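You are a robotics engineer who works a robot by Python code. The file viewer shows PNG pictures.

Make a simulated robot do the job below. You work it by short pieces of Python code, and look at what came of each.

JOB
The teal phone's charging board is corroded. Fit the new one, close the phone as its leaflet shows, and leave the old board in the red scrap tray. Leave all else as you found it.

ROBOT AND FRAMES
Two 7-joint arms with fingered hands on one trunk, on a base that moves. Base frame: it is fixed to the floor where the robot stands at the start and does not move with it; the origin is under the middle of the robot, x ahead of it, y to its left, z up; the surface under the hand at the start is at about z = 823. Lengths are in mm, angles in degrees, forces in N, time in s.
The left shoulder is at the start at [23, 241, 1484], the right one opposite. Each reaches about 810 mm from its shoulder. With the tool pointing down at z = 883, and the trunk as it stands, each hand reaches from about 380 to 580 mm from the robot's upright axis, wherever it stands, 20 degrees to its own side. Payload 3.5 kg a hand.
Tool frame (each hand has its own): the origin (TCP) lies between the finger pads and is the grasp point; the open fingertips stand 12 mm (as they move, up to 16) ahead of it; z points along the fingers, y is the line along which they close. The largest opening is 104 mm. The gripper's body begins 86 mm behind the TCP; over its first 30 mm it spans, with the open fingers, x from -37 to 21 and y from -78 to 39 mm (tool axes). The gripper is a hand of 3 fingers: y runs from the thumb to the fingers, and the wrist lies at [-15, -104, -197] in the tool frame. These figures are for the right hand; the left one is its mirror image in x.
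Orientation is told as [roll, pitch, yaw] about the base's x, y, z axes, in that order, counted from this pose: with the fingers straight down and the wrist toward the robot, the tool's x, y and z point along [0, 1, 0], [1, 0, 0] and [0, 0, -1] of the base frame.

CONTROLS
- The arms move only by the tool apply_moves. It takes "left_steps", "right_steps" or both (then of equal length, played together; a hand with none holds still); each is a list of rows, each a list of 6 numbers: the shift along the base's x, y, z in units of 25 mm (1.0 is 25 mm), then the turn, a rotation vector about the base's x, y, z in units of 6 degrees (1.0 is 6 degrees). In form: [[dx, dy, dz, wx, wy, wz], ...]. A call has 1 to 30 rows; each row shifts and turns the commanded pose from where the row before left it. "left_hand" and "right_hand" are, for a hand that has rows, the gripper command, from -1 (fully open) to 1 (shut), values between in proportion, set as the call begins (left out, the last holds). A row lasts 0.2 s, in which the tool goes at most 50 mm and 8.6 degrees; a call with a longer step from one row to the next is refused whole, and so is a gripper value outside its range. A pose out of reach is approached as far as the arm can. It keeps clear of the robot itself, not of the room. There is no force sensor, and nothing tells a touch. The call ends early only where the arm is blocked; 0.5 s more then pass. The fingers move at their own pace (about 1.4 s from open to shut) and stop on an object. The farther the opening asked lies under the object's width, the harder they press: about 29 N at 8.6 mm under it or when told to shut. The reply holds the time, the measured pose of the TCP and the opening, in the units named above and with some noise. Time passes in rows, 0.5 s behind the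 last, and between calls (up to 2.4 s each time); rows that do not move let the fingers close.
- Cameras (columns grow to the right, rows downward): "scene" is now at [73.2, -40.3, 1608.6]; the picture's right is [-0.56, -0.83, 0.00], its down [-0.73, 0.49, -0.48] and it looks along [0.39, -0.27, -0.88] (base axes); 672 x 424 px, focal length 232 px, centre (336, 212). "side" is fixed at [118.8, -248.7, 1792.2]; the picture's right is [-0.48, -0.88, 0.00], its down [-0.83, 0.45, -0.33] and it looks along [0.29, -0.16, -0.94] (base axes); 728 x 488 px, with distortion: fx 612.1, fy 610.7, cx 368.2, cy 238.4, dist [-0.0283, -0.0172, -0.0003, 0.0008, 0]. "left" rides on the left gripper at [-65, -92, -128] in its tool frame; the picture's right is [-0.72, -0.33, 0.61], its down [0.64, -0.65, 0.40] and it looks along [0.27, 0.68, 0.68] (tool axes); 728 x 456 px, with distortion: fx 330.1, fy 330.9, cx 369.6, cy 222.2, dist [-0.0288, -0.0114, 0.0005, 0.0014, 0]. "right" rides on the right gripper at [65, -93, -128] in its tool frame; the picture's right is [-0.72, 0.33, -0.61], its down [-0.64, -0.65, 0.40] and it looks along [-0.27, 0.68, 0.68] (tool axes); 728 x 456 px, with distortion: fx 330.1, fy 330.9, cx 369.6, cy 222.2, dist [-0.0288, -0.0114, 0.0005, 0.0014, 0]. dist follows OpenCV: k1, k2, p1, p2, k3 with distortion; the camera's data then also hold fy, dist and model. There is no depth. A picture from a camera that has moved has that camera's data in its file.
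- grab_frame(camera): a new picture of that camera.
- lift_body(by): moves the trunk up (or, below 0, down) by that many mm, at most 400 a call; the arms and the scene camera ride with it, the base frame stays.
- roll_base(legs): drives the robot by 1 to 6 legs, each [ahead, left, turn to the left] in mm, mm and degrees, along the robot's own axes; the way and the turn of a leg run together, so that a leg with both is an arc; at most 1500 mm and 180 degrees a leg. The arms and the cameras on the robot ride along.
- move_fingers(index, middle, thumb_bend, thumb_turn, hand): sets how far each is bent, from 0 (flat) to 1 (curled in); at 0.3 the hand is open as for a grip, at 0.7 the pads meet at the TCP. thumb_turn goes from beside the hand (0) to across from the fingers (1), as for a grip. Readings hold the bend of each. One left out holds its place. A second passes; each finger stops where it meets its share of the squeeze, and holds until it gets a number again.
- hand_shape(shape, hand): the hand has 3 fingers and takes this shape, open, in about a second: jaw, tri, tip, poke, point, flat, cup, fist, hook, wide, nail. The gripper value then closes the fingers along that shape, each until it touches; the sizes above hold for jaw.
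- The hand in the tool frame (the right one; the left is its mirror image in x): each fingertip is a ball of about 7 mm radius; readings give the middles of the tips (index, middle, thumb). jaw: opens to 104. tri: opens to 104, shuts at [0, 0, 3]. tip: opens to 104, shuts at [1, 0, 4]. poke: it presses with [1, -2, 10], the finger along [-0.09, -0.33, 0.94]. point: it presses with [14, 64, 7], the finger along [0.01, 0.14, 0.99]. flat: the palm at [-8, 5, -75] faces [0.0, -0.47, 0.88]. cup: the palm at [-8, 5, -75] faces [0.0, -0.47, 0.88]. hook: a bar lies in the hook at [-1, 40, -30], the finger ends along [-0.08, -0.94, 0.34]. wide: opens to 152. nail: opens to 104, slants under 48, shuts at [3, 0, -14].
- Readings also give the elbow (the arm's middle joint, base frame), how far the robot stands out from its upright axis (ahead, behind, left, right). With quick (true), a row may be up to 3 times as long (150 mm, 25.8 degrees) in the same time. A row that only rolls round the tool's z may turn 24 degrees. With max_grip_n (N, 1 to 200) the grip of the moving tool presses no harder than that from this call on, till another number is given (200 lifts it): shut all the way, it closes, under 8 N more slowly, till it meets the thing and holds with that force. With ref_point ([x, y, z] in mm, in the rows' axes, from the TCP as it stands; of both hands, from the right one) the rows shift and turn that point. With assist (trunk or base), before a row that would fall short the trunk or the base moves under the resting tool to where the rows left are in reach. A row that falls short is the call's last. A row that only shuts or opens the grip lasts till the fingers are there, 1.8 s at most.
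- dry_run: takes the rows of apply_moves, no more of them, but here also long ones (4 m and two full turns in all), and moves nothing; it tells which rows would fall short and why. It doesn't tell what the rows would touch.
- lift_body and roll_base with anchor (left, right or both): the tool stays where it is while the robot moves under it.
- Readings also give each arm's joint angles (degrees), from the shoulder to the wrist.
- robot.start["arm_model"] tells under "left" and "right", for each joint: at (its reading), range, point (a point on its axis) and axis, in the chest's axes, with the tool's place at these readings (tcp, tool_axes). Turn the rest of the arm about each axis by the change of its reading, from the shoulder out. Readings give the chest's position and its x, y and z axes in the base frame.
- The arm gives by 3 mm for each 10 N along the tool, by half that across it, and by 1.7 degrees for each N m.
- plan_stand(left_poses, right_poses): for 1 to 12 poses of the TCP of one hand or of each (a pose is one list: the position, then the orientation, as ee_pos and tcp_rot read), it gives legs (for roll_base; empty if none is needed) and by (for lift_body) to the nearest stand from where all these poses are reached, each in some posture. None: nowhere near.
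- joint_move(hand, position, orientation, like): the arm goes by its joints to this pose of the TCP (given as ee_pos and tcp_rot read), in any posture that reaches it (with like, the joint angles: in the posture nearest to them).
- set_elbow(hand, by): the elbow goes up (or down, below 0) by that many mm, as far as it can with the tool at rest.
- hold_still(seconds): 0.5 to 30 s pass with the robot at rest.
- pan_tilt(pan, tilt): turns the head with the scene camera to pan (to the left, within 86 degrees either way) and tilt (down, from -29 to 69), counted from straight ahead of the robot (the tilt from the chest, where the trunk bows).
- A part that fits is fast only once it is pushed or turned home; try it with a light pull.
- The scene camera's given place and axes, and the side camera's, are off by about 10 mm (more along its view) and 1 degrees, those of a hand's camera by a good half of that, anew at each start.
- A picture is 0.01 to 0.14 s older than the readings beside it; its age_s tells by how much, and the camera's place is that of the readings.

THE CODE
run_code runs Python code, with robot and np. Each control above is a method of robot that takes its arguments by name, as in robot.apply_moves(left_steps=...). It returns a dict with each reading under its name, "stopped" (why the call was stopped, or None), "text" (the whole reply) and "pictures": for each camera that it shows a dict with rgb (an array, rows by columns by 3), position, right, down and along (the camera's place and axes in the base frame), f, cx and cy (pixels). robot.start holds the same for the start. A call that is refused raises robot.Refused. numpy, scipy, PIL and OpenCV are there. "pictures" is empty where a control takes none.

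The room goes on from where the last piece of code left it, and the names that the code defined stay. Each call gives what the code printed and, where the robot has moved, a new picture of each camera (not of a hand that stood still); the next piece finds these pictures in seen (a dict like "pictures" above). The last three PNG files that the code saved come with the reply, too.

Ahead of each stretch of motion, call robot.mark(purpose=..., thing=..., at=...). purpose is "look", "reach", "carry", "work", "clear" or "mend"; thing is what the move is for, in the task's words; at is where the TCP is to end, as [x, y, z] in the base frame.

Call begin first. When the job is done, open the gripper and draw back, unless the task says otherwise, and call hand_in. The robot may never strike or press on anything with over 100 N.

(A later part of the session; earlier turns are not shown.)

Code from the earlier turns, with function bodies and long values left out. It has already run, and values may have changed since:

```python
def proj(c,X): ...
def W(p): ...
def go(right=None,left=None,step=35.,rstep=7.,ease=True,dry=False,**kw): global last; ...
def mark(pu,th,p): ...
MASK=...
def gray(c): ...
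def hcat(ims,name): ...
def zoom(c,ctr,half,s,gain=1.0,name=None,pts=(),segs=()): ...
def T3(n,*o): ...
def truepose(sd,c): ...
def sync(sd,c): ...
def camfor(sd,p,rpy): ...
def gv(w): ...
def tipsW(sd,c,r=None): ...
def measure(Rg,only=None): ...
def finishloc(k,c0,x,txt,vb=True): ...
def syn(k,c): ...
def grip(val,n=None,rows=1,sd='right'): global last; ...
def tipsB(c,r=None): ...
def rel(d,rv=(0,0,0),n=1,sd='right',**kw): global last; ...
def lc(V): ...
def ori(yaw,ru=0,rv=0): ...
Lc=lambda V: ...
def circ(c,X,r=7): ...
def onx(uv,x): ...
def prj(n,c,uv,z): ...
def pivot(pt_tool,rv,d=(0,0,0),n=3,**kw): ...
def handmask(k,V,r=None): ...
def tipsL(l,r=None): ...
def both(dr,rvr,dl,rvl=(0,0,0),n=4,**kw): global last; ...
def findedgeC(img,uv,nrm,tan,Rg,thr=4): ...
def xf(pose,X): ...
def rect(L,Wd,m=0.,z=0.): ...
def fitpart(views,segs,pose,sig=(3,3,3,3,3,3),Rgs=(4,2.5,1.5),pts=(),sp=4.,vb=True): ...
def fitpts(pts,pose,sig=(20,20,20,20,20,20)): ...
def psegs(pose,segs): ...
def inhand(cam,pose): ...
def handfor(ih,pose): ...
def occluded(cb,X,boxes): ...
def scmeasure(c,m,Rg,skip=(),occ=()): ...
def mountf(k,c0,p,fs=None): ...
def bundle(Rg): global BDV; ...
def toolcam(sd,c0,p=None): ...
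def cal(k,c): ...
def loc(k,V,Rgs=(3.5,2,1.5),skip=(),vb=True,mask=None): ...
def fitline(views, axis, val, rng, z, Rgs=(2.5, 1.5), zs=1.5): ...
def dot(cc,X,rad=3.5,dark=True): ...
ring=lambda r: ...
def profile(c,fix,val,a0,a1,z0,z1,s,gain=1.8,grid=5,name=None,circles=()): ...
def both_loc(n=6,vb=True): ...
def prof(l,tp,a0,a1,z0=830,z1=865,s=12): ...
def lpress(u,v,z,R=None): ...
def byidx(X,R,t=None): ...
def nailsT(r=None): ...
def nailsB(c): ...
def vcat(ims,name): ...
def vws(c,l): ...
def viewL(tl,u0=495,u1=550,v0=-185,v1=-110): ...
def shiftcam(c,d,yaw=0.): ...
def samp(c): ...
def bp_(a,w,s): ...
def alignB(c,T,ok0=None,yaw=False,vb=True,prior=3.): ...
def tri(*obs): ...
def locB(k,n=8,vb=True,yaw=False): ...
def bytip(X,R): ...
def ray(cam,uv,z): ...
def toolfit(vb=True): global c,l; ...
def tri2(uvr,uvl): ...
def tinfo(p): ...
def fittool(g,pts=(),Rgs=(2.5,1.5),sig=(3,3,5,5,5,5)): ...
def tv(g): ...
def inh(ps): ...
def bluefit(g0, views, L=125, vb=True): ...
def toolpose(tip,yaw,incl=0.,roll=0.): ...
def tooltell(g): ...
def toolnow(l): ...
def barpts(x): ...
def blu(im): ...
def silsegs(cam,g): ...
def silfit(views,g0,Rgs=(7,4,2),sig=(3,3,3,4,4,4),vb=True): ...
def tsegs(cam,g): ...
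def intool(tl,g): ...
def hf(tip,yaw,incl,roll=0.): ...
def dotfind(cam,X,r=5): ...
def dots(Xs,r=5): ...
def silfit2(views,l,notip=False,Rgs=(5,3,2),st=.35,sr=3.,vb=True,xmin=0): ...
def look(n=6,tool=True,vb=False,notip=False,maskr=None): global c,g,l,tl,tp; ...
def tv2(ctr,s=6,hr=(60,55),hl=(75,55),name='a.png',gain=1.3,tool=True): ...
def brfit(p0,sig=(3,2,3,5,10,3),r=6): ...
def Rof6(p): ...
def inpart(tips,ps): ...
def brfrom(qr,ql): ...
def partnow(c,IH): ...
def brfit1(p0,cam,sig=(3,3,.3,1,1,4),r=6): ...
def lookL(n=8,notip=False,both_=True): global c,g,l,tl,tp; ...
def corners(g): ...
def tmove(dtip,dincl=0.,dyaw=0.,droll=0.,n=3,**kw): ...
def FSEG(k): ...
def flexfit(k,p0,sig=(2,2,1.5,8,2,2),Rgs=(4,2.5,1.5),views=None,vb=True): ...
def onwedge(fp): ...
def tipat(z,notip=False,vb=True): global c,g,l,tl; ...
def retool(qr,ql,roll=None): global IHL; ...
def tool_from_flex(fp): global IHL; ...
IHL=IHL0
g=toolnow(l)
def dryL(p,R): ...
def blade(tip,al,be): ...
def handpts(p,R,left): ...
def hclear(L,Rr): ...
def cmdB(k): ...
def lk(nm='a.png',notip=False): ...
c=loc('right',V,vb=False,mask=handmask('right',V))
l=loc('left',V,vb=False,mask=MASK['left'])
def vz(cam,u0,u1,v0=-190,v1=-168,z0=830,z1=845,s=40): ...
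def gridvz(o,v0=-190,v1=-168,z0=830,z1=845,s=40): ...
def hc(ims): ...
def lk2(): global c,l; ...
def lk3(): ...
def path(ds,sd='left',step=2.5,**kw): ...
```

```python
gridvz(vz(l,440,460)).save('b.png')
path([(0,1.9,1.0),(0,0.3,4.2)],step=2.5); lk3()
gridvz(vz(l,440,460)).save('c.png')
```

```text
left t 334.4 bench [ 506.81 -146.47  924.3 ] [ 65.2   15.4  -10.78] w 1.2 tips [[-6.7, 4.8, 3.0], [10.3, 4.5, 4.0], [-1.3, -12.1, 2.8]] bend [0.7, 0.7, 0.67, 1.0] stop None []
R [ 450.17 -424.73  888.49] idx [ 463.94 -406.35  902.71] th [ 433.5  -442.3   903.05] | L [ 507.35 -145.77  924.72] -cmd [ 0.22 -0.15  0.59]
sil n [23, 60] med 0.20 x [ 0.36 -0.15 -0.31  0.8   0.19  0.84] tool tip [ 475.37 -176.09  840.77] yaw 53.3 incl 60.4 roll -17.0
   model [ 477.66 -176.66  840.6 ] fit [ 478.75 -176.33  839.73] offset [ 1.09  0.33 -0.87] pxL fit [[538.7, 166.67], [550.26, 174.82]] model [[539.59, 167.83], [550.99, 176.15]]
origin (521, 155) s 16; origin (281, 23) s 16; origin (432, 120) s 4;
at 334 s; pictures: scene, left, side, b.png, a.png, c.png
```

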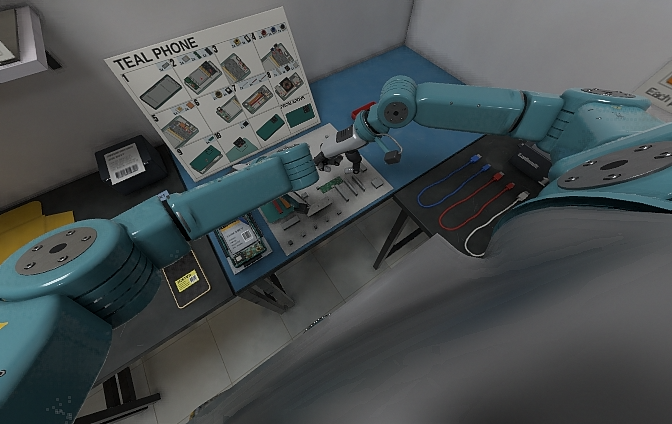

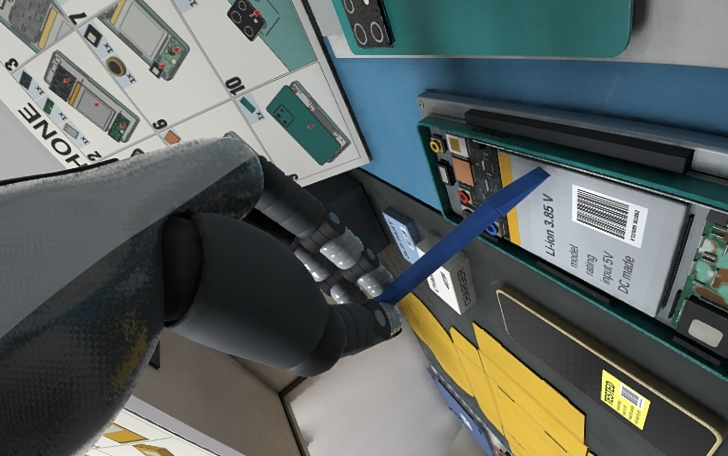

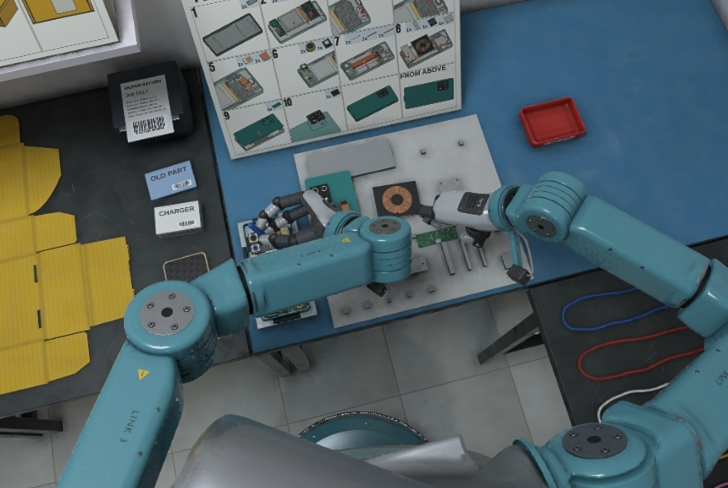

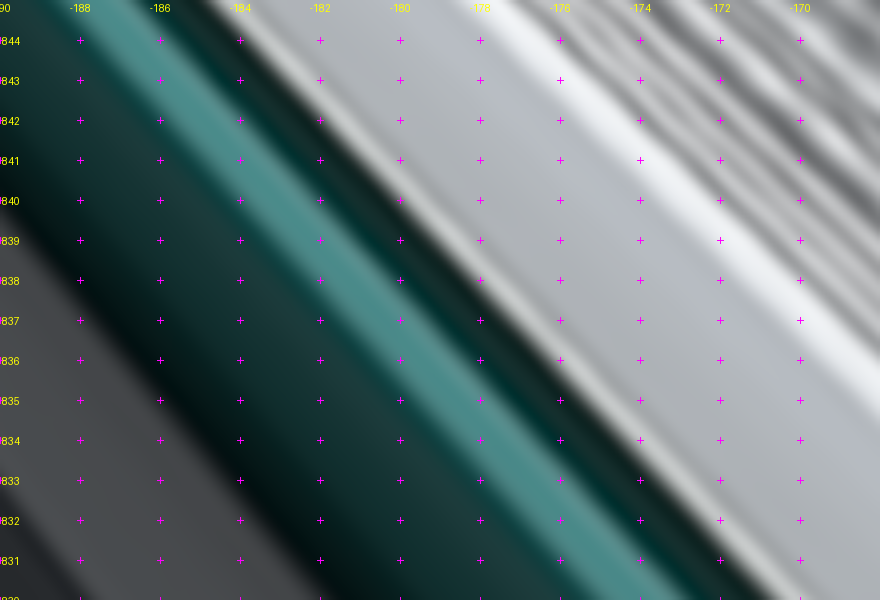

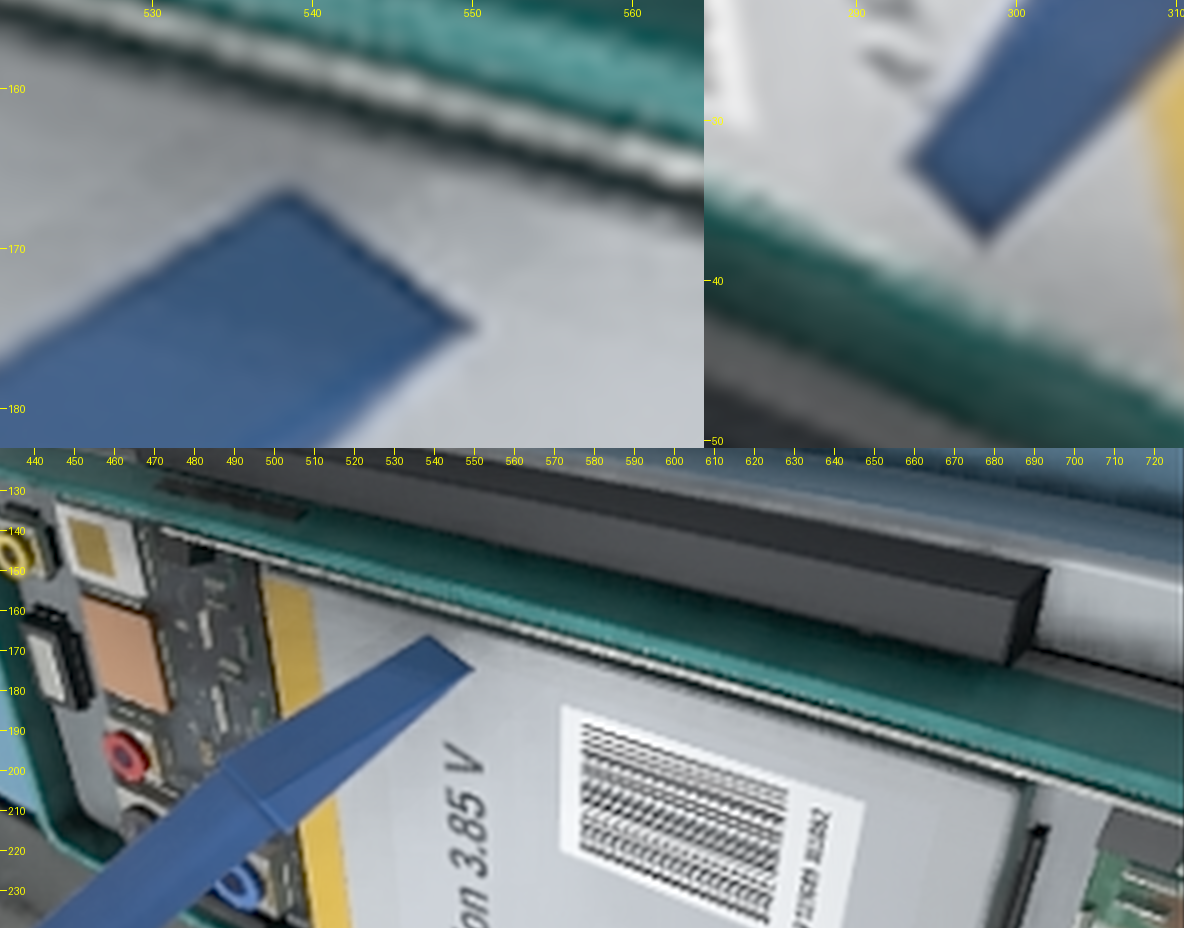

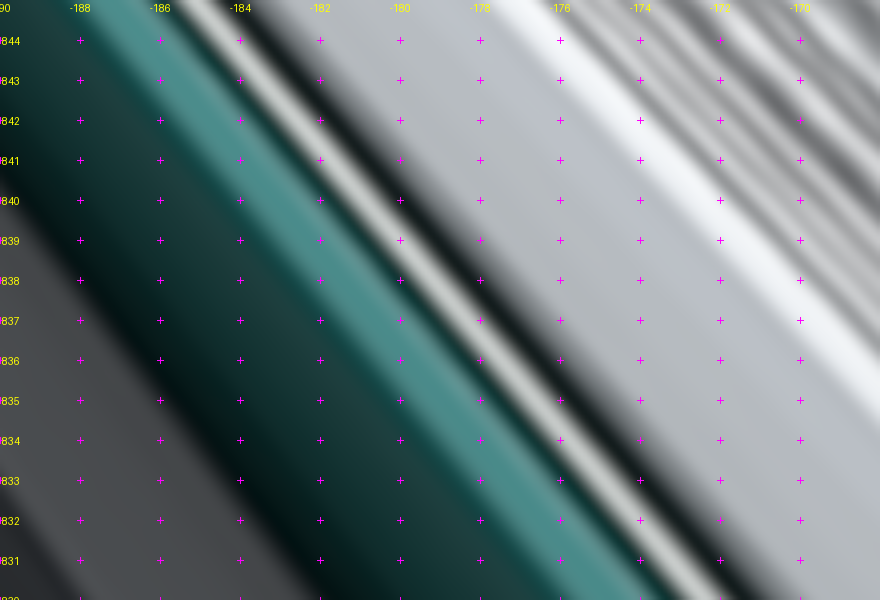

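```python
path([(0,-2.2,-.6),(0,-2.4,-.15)],step=2.5); lk3()
```

```text
left t 335.0 bench [ 508.49 -150.47  923.6 ] [ 65.2   15.4  -10.78] w 1.2 tips [[-6.7, 4.8, 3.0], [10.3, 4.5, 4.0], [-1.3, -12.1, 2.8]] bend [0.7, 0.7, 0.67, 1.0] stop None []
R [ 450.25 -424.74  888.39] idx [ 464.02 -406.36  902.6 ] th [ 433.58 -442.3   902.96] | L [ 507.51 -150.69  924.16] -cmd [ 0.38 -0.47  0.78]
sil n [26, 60] med 0.22 x [ 0.42 -0.14 -0.29  0.51  0.39  0.92] tool tip [ 475.56 -180.66  840.  ] yaw 53.1 incl 60.7 roll -17.1
   model [ 477.78 -181.49  840.03] fit [ 478.95 -180.88  838.95] offset [ 1.17  0.61 -1.08] pxL fit [[538.89, 166.93], [550.42, 175.01]] model [[539.59, 167.83], [550.99, 176.15]]
origin (521, 155) s 16; origin (281, 23) s 16; origin (432, 120) s 4;
at 335 s; pictures: scene, left, side, a.png
```

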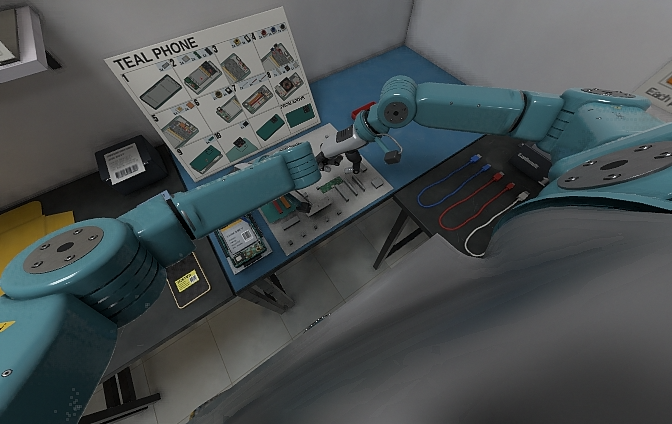

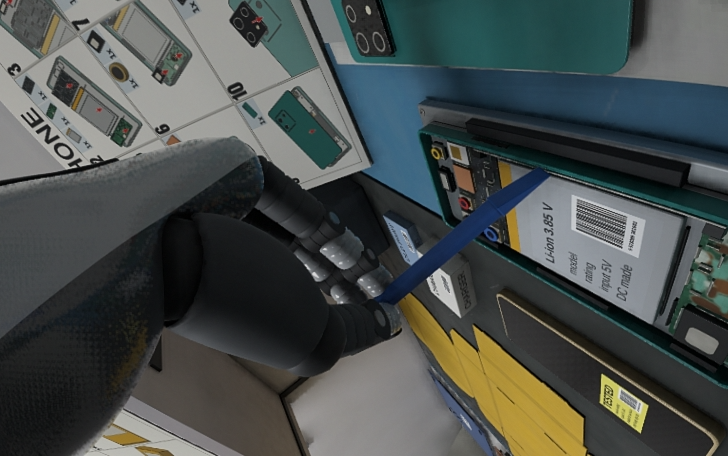

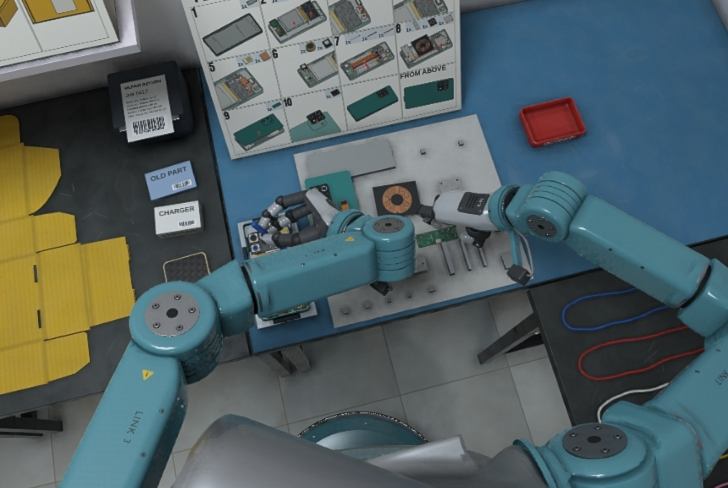

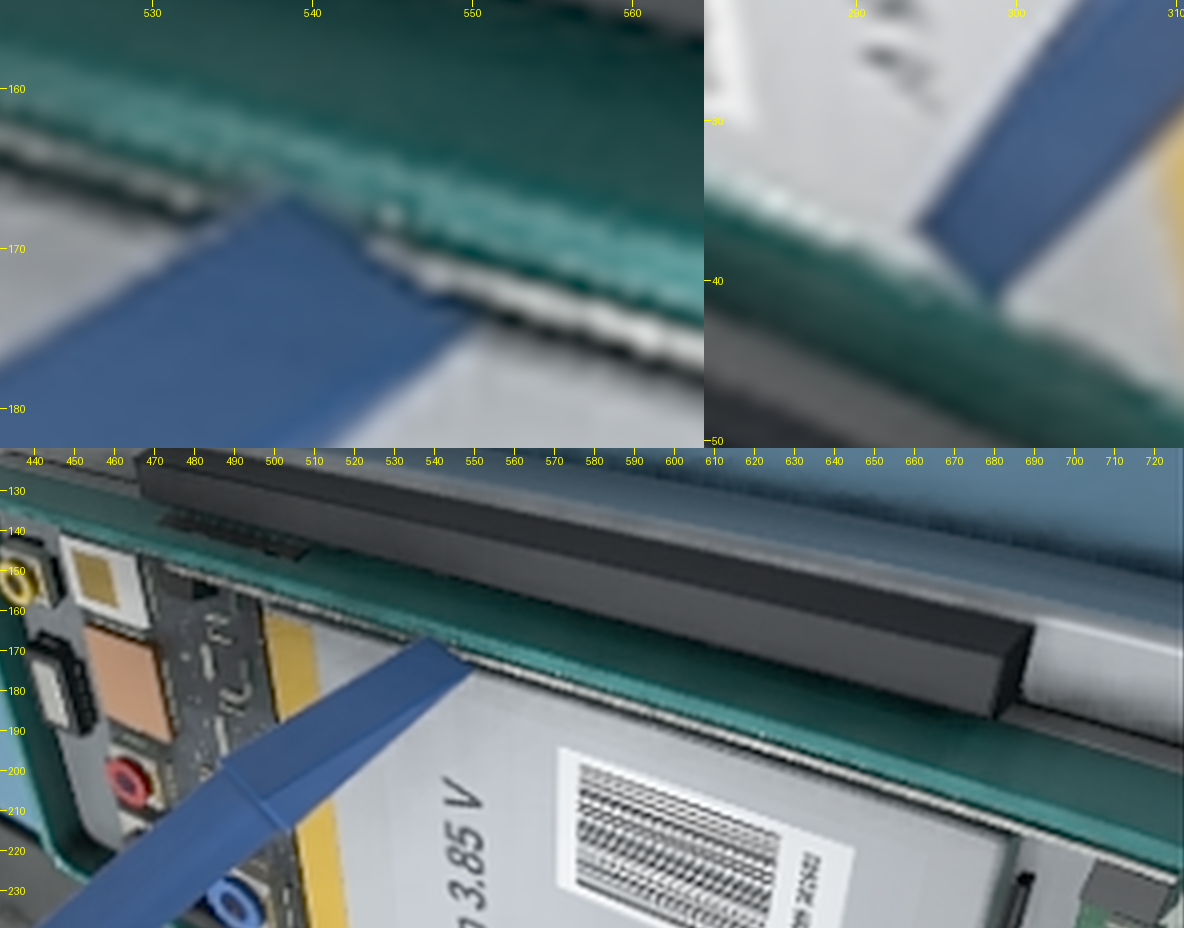

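```python
path([(0,0.3,-2.3)],step=1.5); lk3()
```

```text
left t 335.6 bench [ 508.08 -151.3   921.9 ] [ 65.2   15.4  -10.78] w 1.2 tips [[-6.7, 4.8, 3.0], [10.3, 4.5, 4.0], [-1.3, -12.1, 2.8]] bend [0.7, 0.7, 0.67, 1.0] stop None []
R [ 450.23 -424.74  888.38] idx [ 464.   -406.36  902.61] th [ 433.56 -442.3   902.95] | L [ 507.56 -150.29  922.97] -cmd [ 0.43 -0.37  1.89]
sil n [27, 60] med 0.23 x [ 0.35 -0.15 -0.31  0.71  0.44  1.07] tool tip [ 475.99 -180.25  838.75] yaw 53.5 incl 60.8 roll -16.8
   model [ 477.95 -181.19  838.84] fit [ 479.38 -180.48  837.73] offset [ 1.44  0.72 -1.11] pxL fit [[538.39, 166.92], [549.94, 174.98]] model [[539.59, 167.83], [550.99, 176.15]]
origin (521, 155) s 16; origin (281, 23) s 16; origin (432, 120) s 4;
at 336 s; pictures: scene, side, a.png
```

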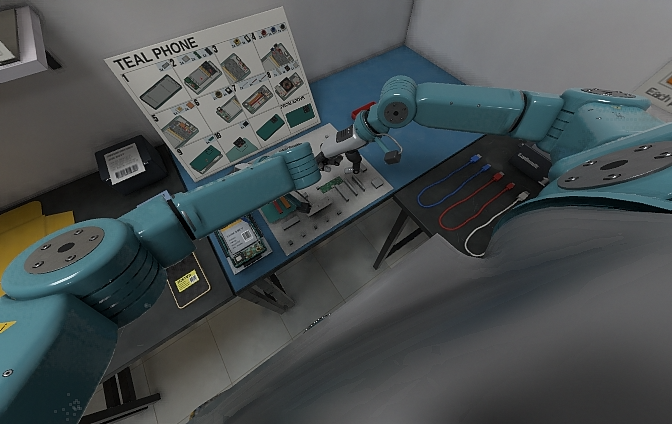

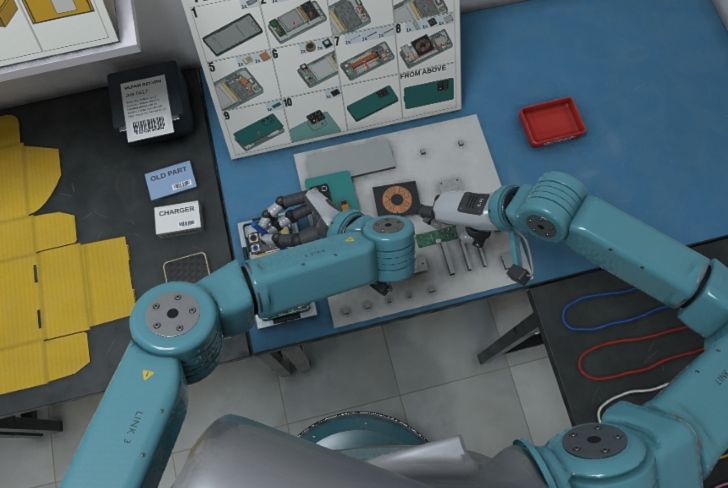

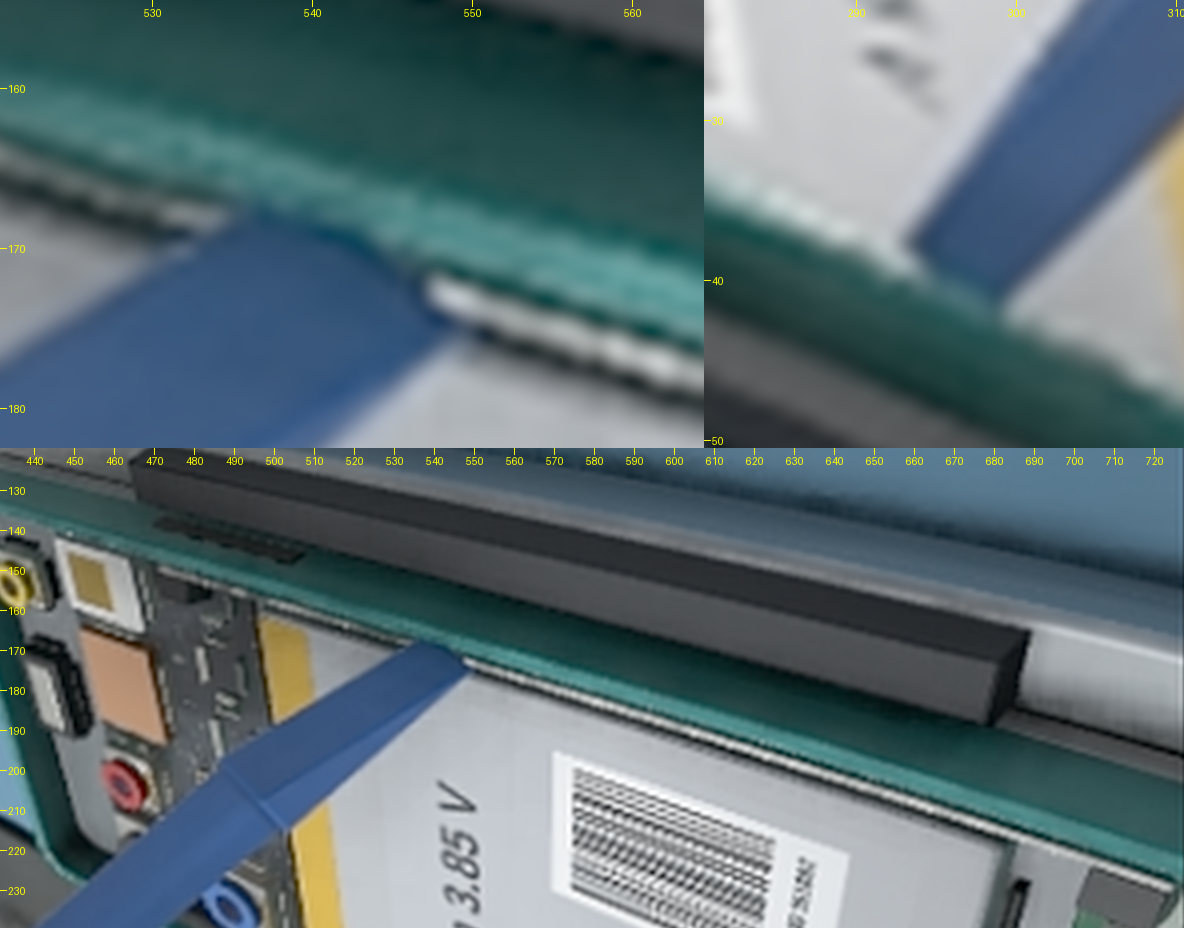

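```python
path([(0,2.6,-.3)],step=1.5); lk3(); gridvz(vz(l,440,460)).save('c.png')
```

```text
left t 336.4 bench [ 507.72 -149.13  919.9 ] [ 65.2   15.4  -10.78] w 1.5 tips [[-6.7, 4.8, 3.0], [12.4, 5.8, 4.2], [-1.3, -12.1, 2.8]] bend [0.7, 0.7, 0.67, 1.0] stop None []
R [ 450.22 -424.74  888.38] idx [ 463.99 -406.37  902.6 ] th [ 433.55 -442.31  902.94] | L [ 508.7  -148.1   921.33] -cmd [ 1.58 -0.78  0.55]
sil n [25, 60] med 0.17 x [-0.   -0.02 -0.07  0.26  0.   -0.04] tool tip [ 475.51 -178.73  838.35] yaw 52.1 incl 59.7 roll -18.1
   model [ 478.95 -179.01  837.25] fit [ 478.88 -178.96  837.25] offset [-0.07  0.05  0.  ] pxL fit [[539.75, 167.98], [551.17, 176.37]] model [[539.59, 167.83], [550.99, 176.15]]
origin (521, 155) s 16; origin (281, 23) s 16; origin (432, 120) s 4;
at 336 s; pictures: scene, side, a.png, c.png
```

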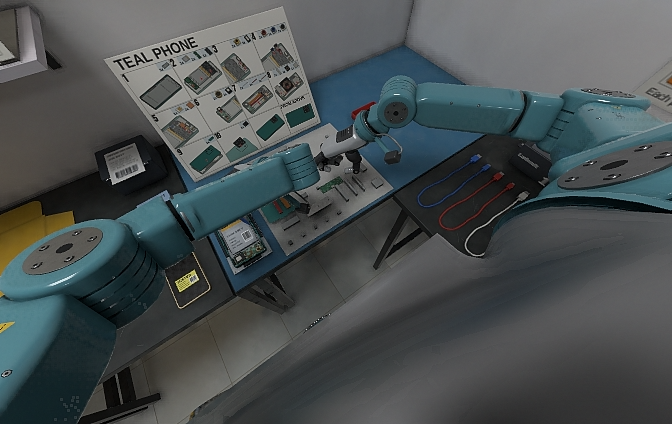

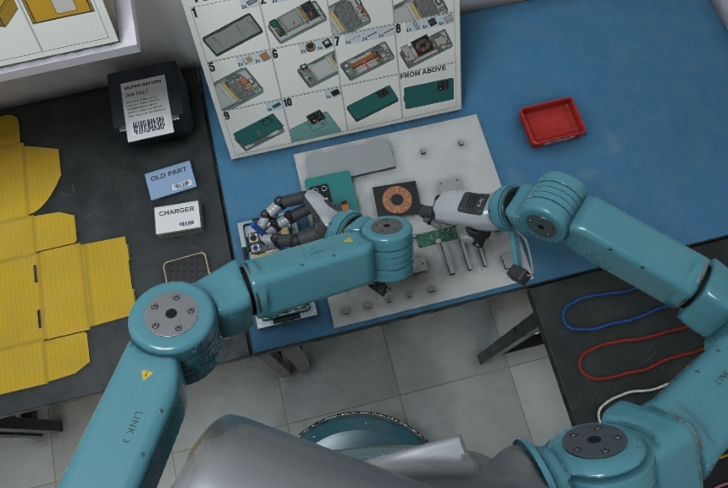

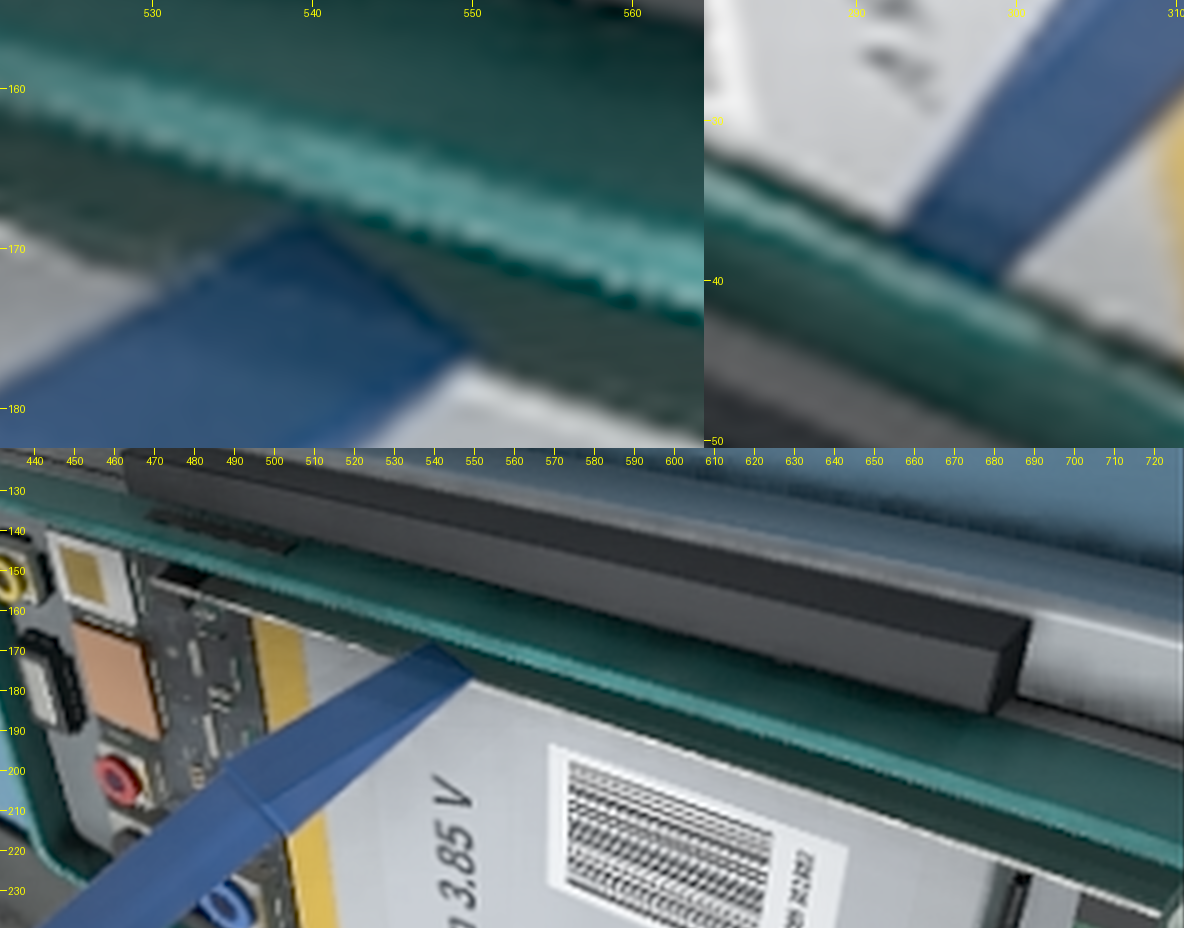

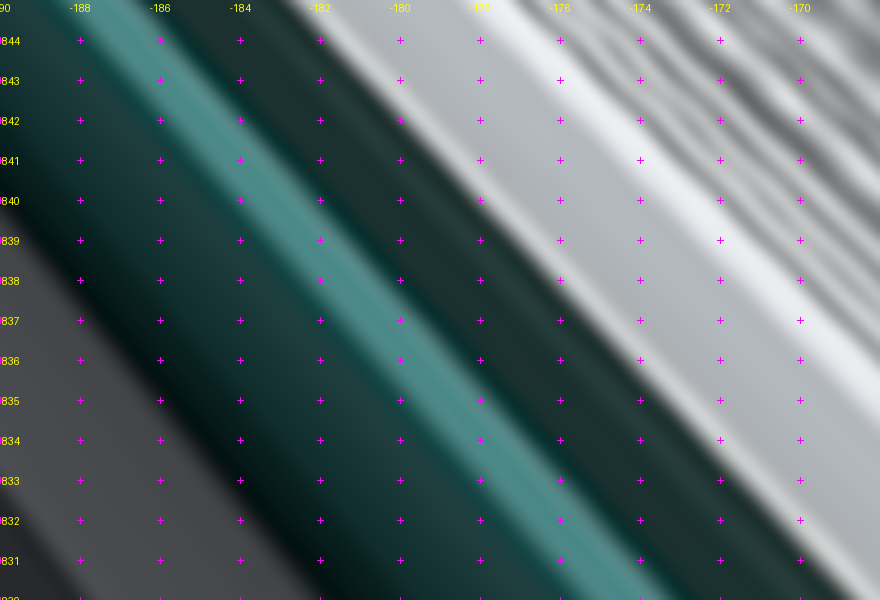

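```python
path([(0,2.0,-.1),(0,2.4,.4)],step=1.5); lk3(); gridvz(vz(l,440,460)).save('c.png')
```

```text
left t 337.2 bench [ 508.89 -143.02  919.8 ] [ 65.2   15.4  -10.78] w 1.5 tips [[-6.7, 4.8, 3.0], [12.4, 5.8, 4.2], [-1.3, -12.1, 2.8]] bend [0.7, 0.7, 0.67, 1.0] stop None []
R [ 450.23 -424.73  888.39] idx [ 464.01 -406.35  902.61] th [ 433.56 -442.29  902.95] | L [ 508.04 -143.33  920.65] -cmd [ 0.92 -0.42 -0.43]
sil n [24, 61] med 0.15 x [ 0.37  0.01 -0.07  0.91 -0.74  0.46] tool tip [ 475.73 -175.29  837.5 ] yaw 53.8 incl 59.5 roll -17.3
   model [ 478.36 -174.23  836.54] fit [ 479.1  -175.54  836.44] offset [ 0.74 -1.31 -0.1 ] pxL fit [[537.99, 164.61], [549.56, 172.86]] model [[539.59, 167.83], [550.99, 176.15]]
origin (521, 155) s 16; origin (281, 23) s 16; origin (432, 120) s 4;
at 337 s; pictures: scene, left, side, a.png, c.png
```

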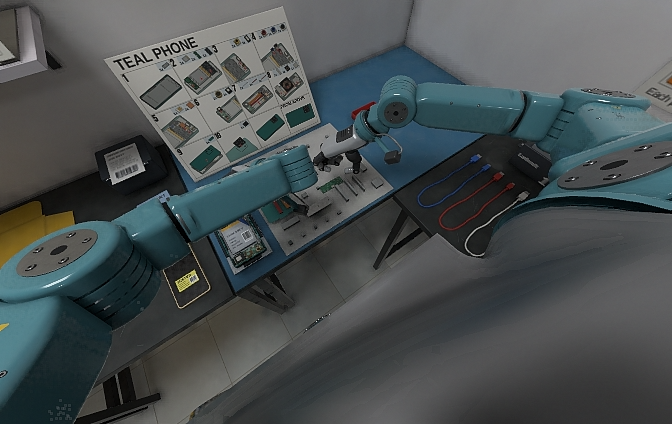

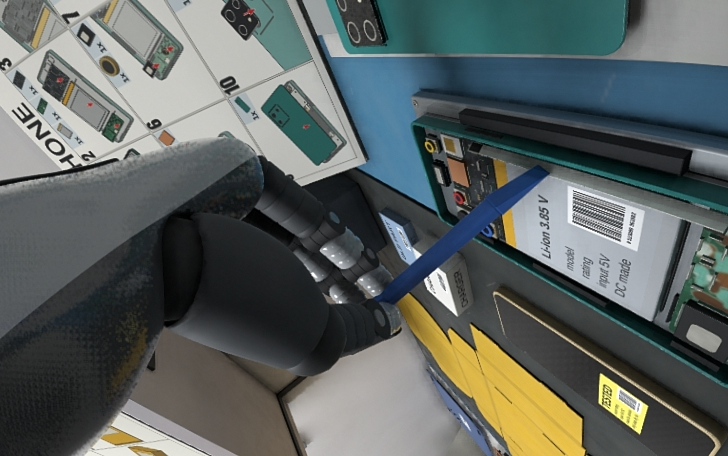

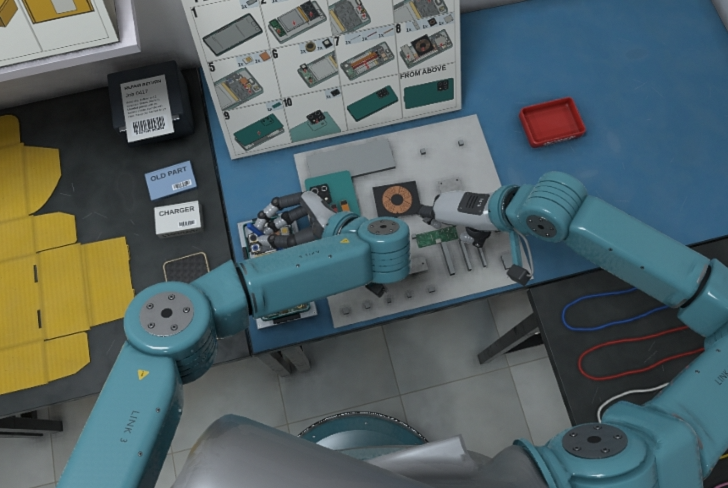

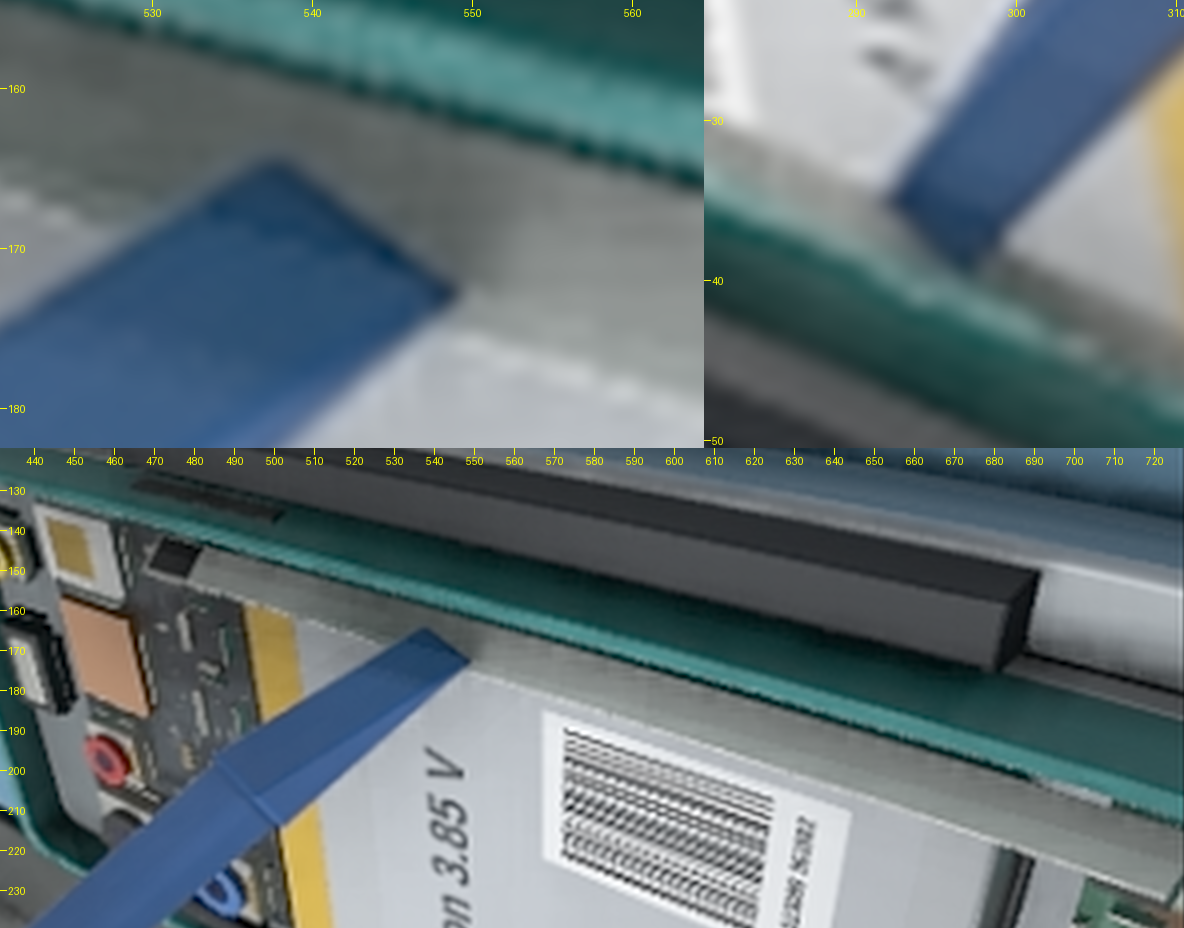

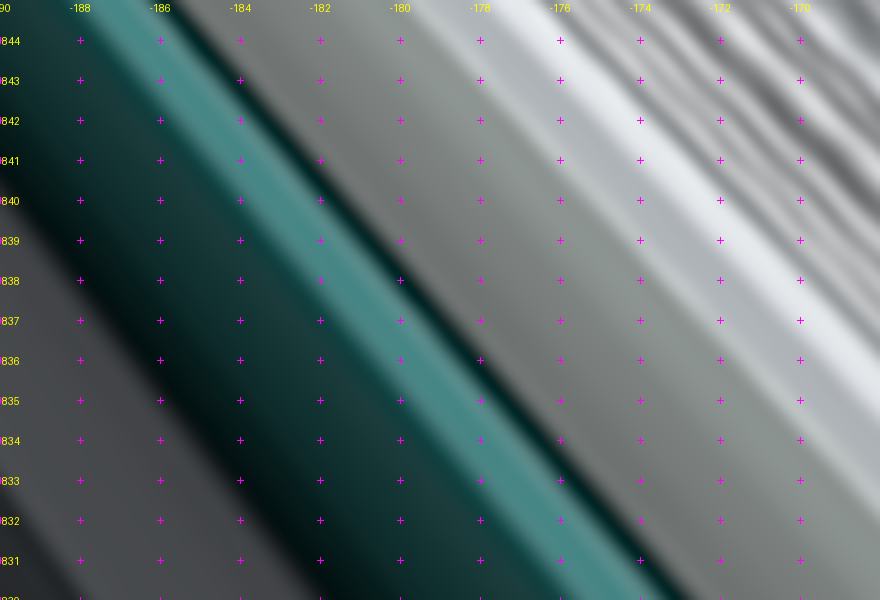

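```python
path([(0,0.6,1.3),(0,2.2,.7)],step=1.2); lk3(); gridvz(vz(l,440,460)).save('c.png')
```

```text
left t 338.4 bench [ 507.4  -141.66  923.  ] [ 65.2   15.4  -10.78] w 1.1 tips [[-6.7, 4.8, 3.0], [12.4, 5.8, 4.2], [-0.3, -13.2, 2.5]] bend [0.7, 0.7, 0.67, 1.0] stop None []
R [ 450.21 -424.72  888.38] idx [ 463.98 -406.34  902.61] th [ 433.54 -442.29  902.95] | L [ 507.25 -141.48  923.64] -cmd [ 0.12 -1.36  0.56]
sil n [21, 61] med 0.21 x [ 0.33  0.06 -0.14  0.65  0.97  0.66] tool tip [ 475.17 -170.69  839.32] yaw 52.1 incl 61.0 roll -17.2
   model [ 477.61 -172.32  839.49] fit [ 478.55 -170.92  838.27] offset [ 0.94  1.4  -1.23] pxL fit [[539.71, 168.43], [551.19, 176.63]] model [[539.59, 167.83], [550.99, 176.15]]
origin (521, 155) s 16; origin (281, 23) s 16; origin (432, 120) s 4;
at 338 s; pictures: scene, left, side, a.png, c.png
```

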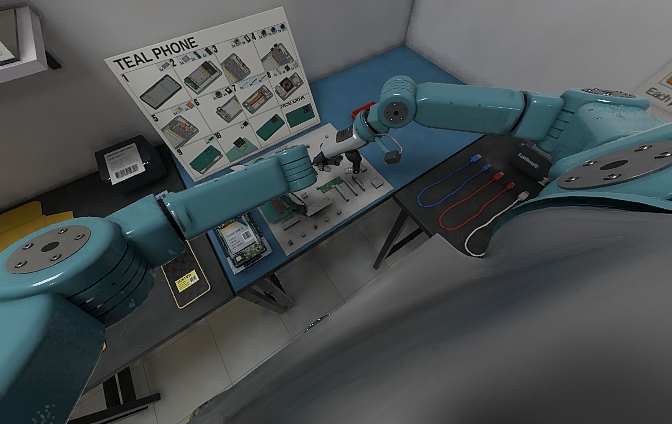

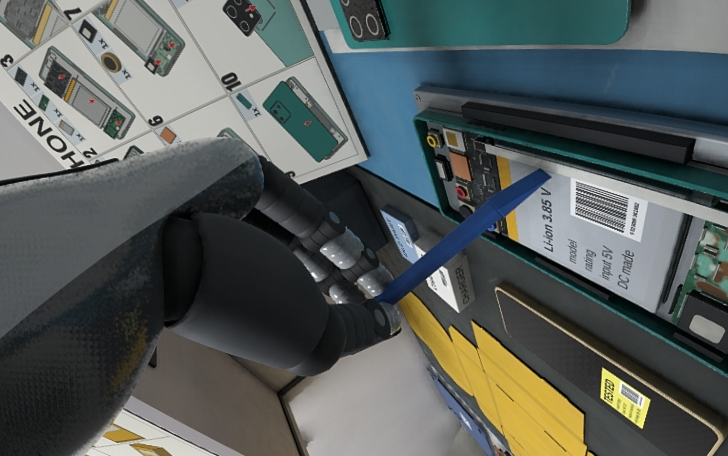

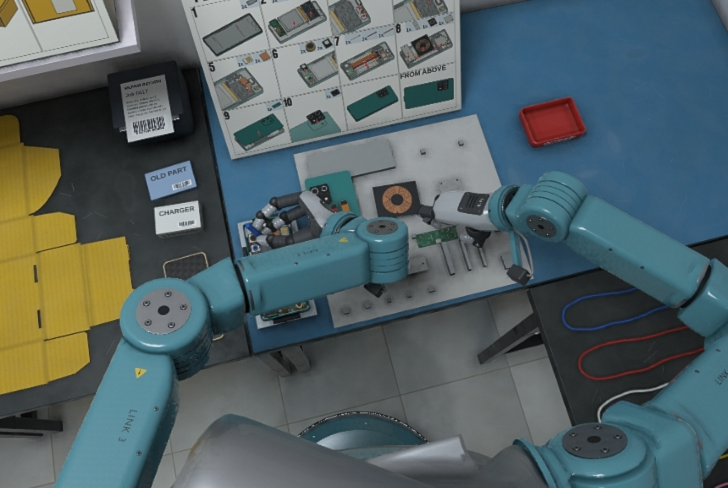

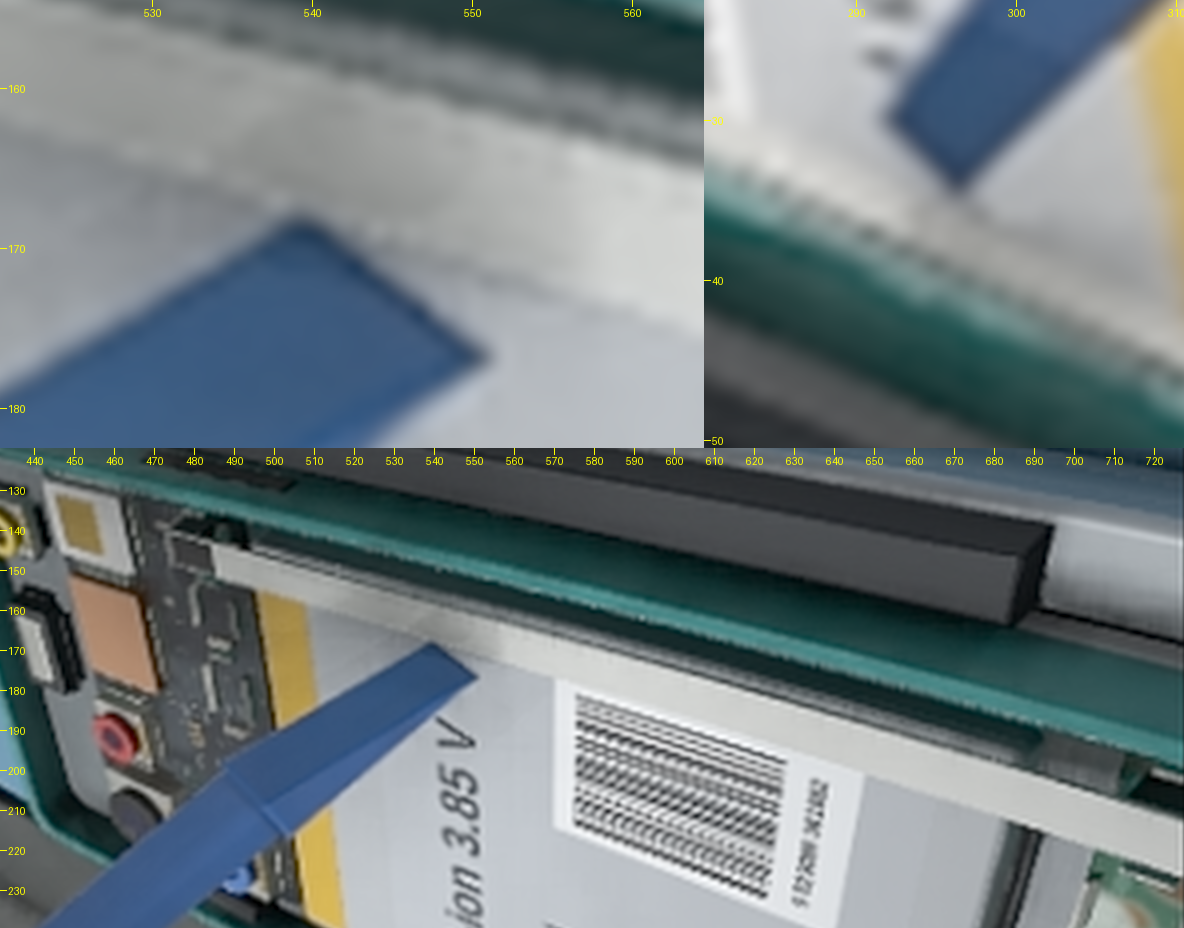

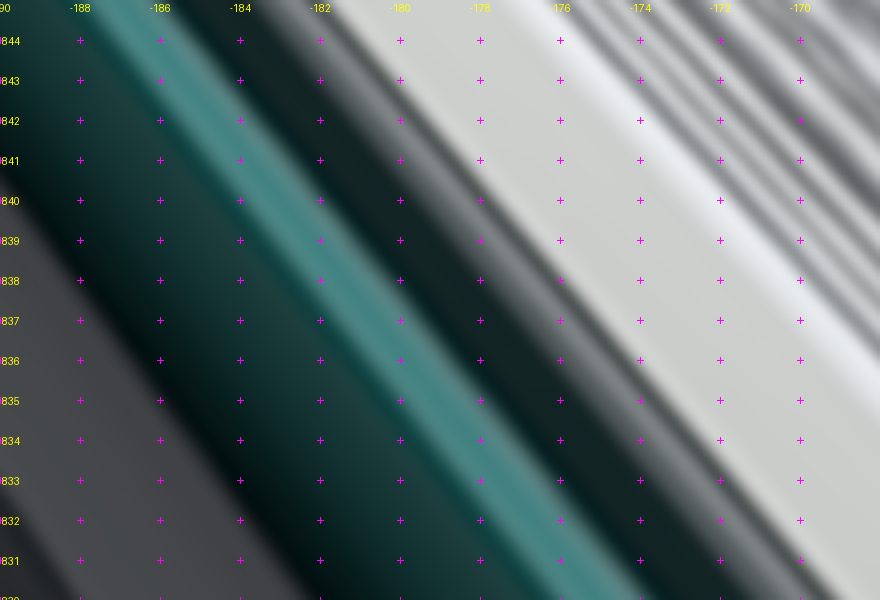

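```python
import linecache
ks=[k for k in linecache.cache if k.startswith('<') or 'code' in k or 'piece' in k]
print(len(ks),ks[-5:])
ks2=[k for k in linecache.cache if len(linecache.cache[k])==4 and any('white flex' in x for x in linecache.cache[k][2])]
print(ks2)
i0=ks.index(ks2[0]) if ks2 and ks2[0] in ks else 0
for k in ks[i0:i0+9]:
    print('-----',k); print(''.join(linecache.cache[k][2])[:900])
```

```text
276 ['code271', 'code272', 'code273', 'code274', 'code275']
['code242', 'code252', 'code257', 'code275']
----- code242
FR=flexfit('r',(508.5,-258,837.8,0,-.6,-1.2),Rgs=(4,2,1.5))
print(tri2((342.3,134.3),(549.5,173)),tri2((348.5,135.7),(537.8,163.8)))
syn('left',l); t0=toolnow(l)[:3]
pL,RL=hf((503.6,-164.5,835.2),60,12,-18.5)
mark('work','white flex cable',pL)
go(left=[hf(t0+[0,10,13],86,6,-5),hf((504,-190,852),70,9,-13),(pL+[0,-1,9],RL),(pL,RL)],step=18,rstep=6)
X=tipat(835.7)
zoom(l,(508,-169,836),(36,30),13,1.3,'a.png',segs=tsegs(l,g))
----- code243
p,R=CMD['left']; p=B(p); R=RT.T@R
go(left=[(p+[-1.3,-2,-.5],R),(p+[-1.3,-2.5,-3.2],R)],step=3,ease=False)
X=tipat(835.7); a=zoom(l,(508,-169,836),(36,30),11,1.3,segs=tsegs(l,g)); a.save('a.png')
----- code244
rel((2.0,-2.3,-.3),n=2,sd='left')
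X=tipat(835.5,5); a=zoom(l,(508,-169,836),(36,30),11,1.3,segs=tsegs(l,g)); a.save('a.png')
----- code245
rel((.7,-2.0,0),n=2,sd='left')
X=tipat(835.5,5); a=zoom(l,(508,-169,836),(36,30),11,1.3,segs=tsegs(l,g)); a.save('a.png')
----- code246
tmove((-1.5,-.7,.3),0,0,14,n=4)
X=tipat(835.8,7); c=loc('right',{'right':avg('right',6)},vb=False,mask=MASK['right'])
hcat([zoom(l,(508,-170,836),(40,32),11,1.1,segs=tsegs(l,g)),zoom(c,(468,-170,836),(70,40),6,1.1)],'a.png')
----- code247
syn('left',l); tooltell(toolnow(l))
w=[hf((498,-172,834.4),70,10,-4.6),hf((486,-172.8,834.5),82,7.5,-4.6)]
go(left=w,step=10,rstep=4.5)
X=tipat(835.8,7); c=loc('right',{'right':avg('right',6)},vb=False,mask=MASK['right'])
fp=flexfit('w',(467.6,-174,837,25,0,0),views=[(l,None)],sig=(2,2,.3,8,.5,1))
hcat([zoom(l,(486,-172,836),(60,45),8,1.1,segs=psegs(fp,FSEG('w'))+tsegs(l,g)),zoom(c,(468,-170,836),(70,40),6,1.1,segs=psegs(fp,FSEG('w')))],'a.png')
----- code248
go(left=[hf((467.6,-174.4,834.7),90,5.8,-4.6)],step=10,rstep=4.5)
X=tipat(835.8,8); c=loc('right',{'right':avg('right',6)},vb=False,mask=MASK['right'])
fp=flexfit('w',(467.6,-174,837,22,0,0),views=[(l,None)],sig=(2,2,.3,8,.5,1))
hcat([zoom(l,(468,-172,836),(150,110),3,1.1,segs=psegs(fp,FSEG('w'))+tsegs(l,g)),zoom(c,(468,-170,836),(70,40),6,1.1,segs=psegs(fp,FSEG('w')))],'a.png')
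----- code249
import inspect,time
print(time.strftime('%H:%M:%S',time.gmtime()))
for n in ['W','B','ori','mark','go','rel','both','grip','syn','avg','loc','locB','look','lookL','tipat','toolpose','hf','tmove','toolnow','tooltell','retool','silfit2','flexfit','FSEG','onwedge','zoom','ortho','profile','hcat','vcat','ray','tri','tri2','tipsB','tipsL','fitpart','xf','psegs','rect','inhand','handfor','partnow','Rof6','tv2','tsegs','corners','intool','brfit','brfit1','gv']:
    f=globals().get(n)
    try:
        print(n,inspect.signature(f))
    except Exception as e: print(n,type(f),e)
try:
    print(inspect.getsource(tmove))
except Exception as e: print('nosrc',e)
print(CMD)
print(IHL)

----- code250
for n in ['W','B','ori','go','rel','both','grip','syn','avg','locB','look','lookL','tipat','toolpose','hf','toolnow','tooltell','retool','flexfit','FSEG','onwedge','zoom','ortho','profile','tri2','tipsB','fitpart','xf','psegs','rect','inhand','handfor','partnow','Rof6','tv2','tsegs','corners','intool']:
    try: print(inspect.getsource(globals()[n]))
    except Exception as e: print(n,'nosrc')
at 338 s; pictures: none, as the robot has not moved
```

```python
wp=[handfor(IHL,blade((478,-168,848),58,-19)),handfor(IHL,blade((492,-165,849),32,-25)),hf((504.5,-164.5,843),60,14,-18.5),hf((504.5,-165,839.5),60,12,-18.5)]
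mark('work','white flex cable',wp[-1][0])
go(left=wp,step=28,rstep=7.5)
lookL(10)
print(corners(g),corners(toolnow(l)))
FW_=flexfit('w',(467.7,-171.8,836.6,0,0,0),views=[(l,MASK['left'])],sig=(2,2,.3,3,.5,1))
hcat([zoom(l,(508,-169,836),(36,32),11,1.3,segs=tsegs(l,g)),zoom(l,(421,-172,836),(28,32),11,1.3)],'a.png')
```

```text
left t 340.4 bench [554.57 -89.67 865.9 ] [ 14.3   10.7  -28.08] w 1.8 tips [[-6.7, 4.8, 3.0], [12.4, 5.8, 4.2], [-0.3, -13.2, 2.5]] bend [0.7, 0.7, 0.66, 1.0] stop None []
L [554.37 -89.19 865.83] -cmd [-0.58 -0.02  1.28] model: tool tip [ 504.18 -165.01  840.21] yaw 60.1 incl 12.4 roll -17.9
sil n [38, 57] med 0.38 x [ 0.34  0.54 -0.17  0.14  1.15 -0.33] tool tip [ 503.7  -164.52  838.22] yaw 59.4 incl 13.3 roll -17.9
[[ 506.73 -166.01  837.13]
 [ 500.67 -163.03  839.31]] [[ 507.22 -166.48  839.11]
 [ 501.14 -163.54  841.3 ]]
pose [ 467.   -172.4   836.53    5.87    0.02    0.09] n [46] med 0.11 sd [0.28 0.07 0.3  1.35 0.49 0.15]
origin (506, 131) s 11; origin (828, 173) s 11;
at 340 s; pictures: scene, left, side, a.png
```

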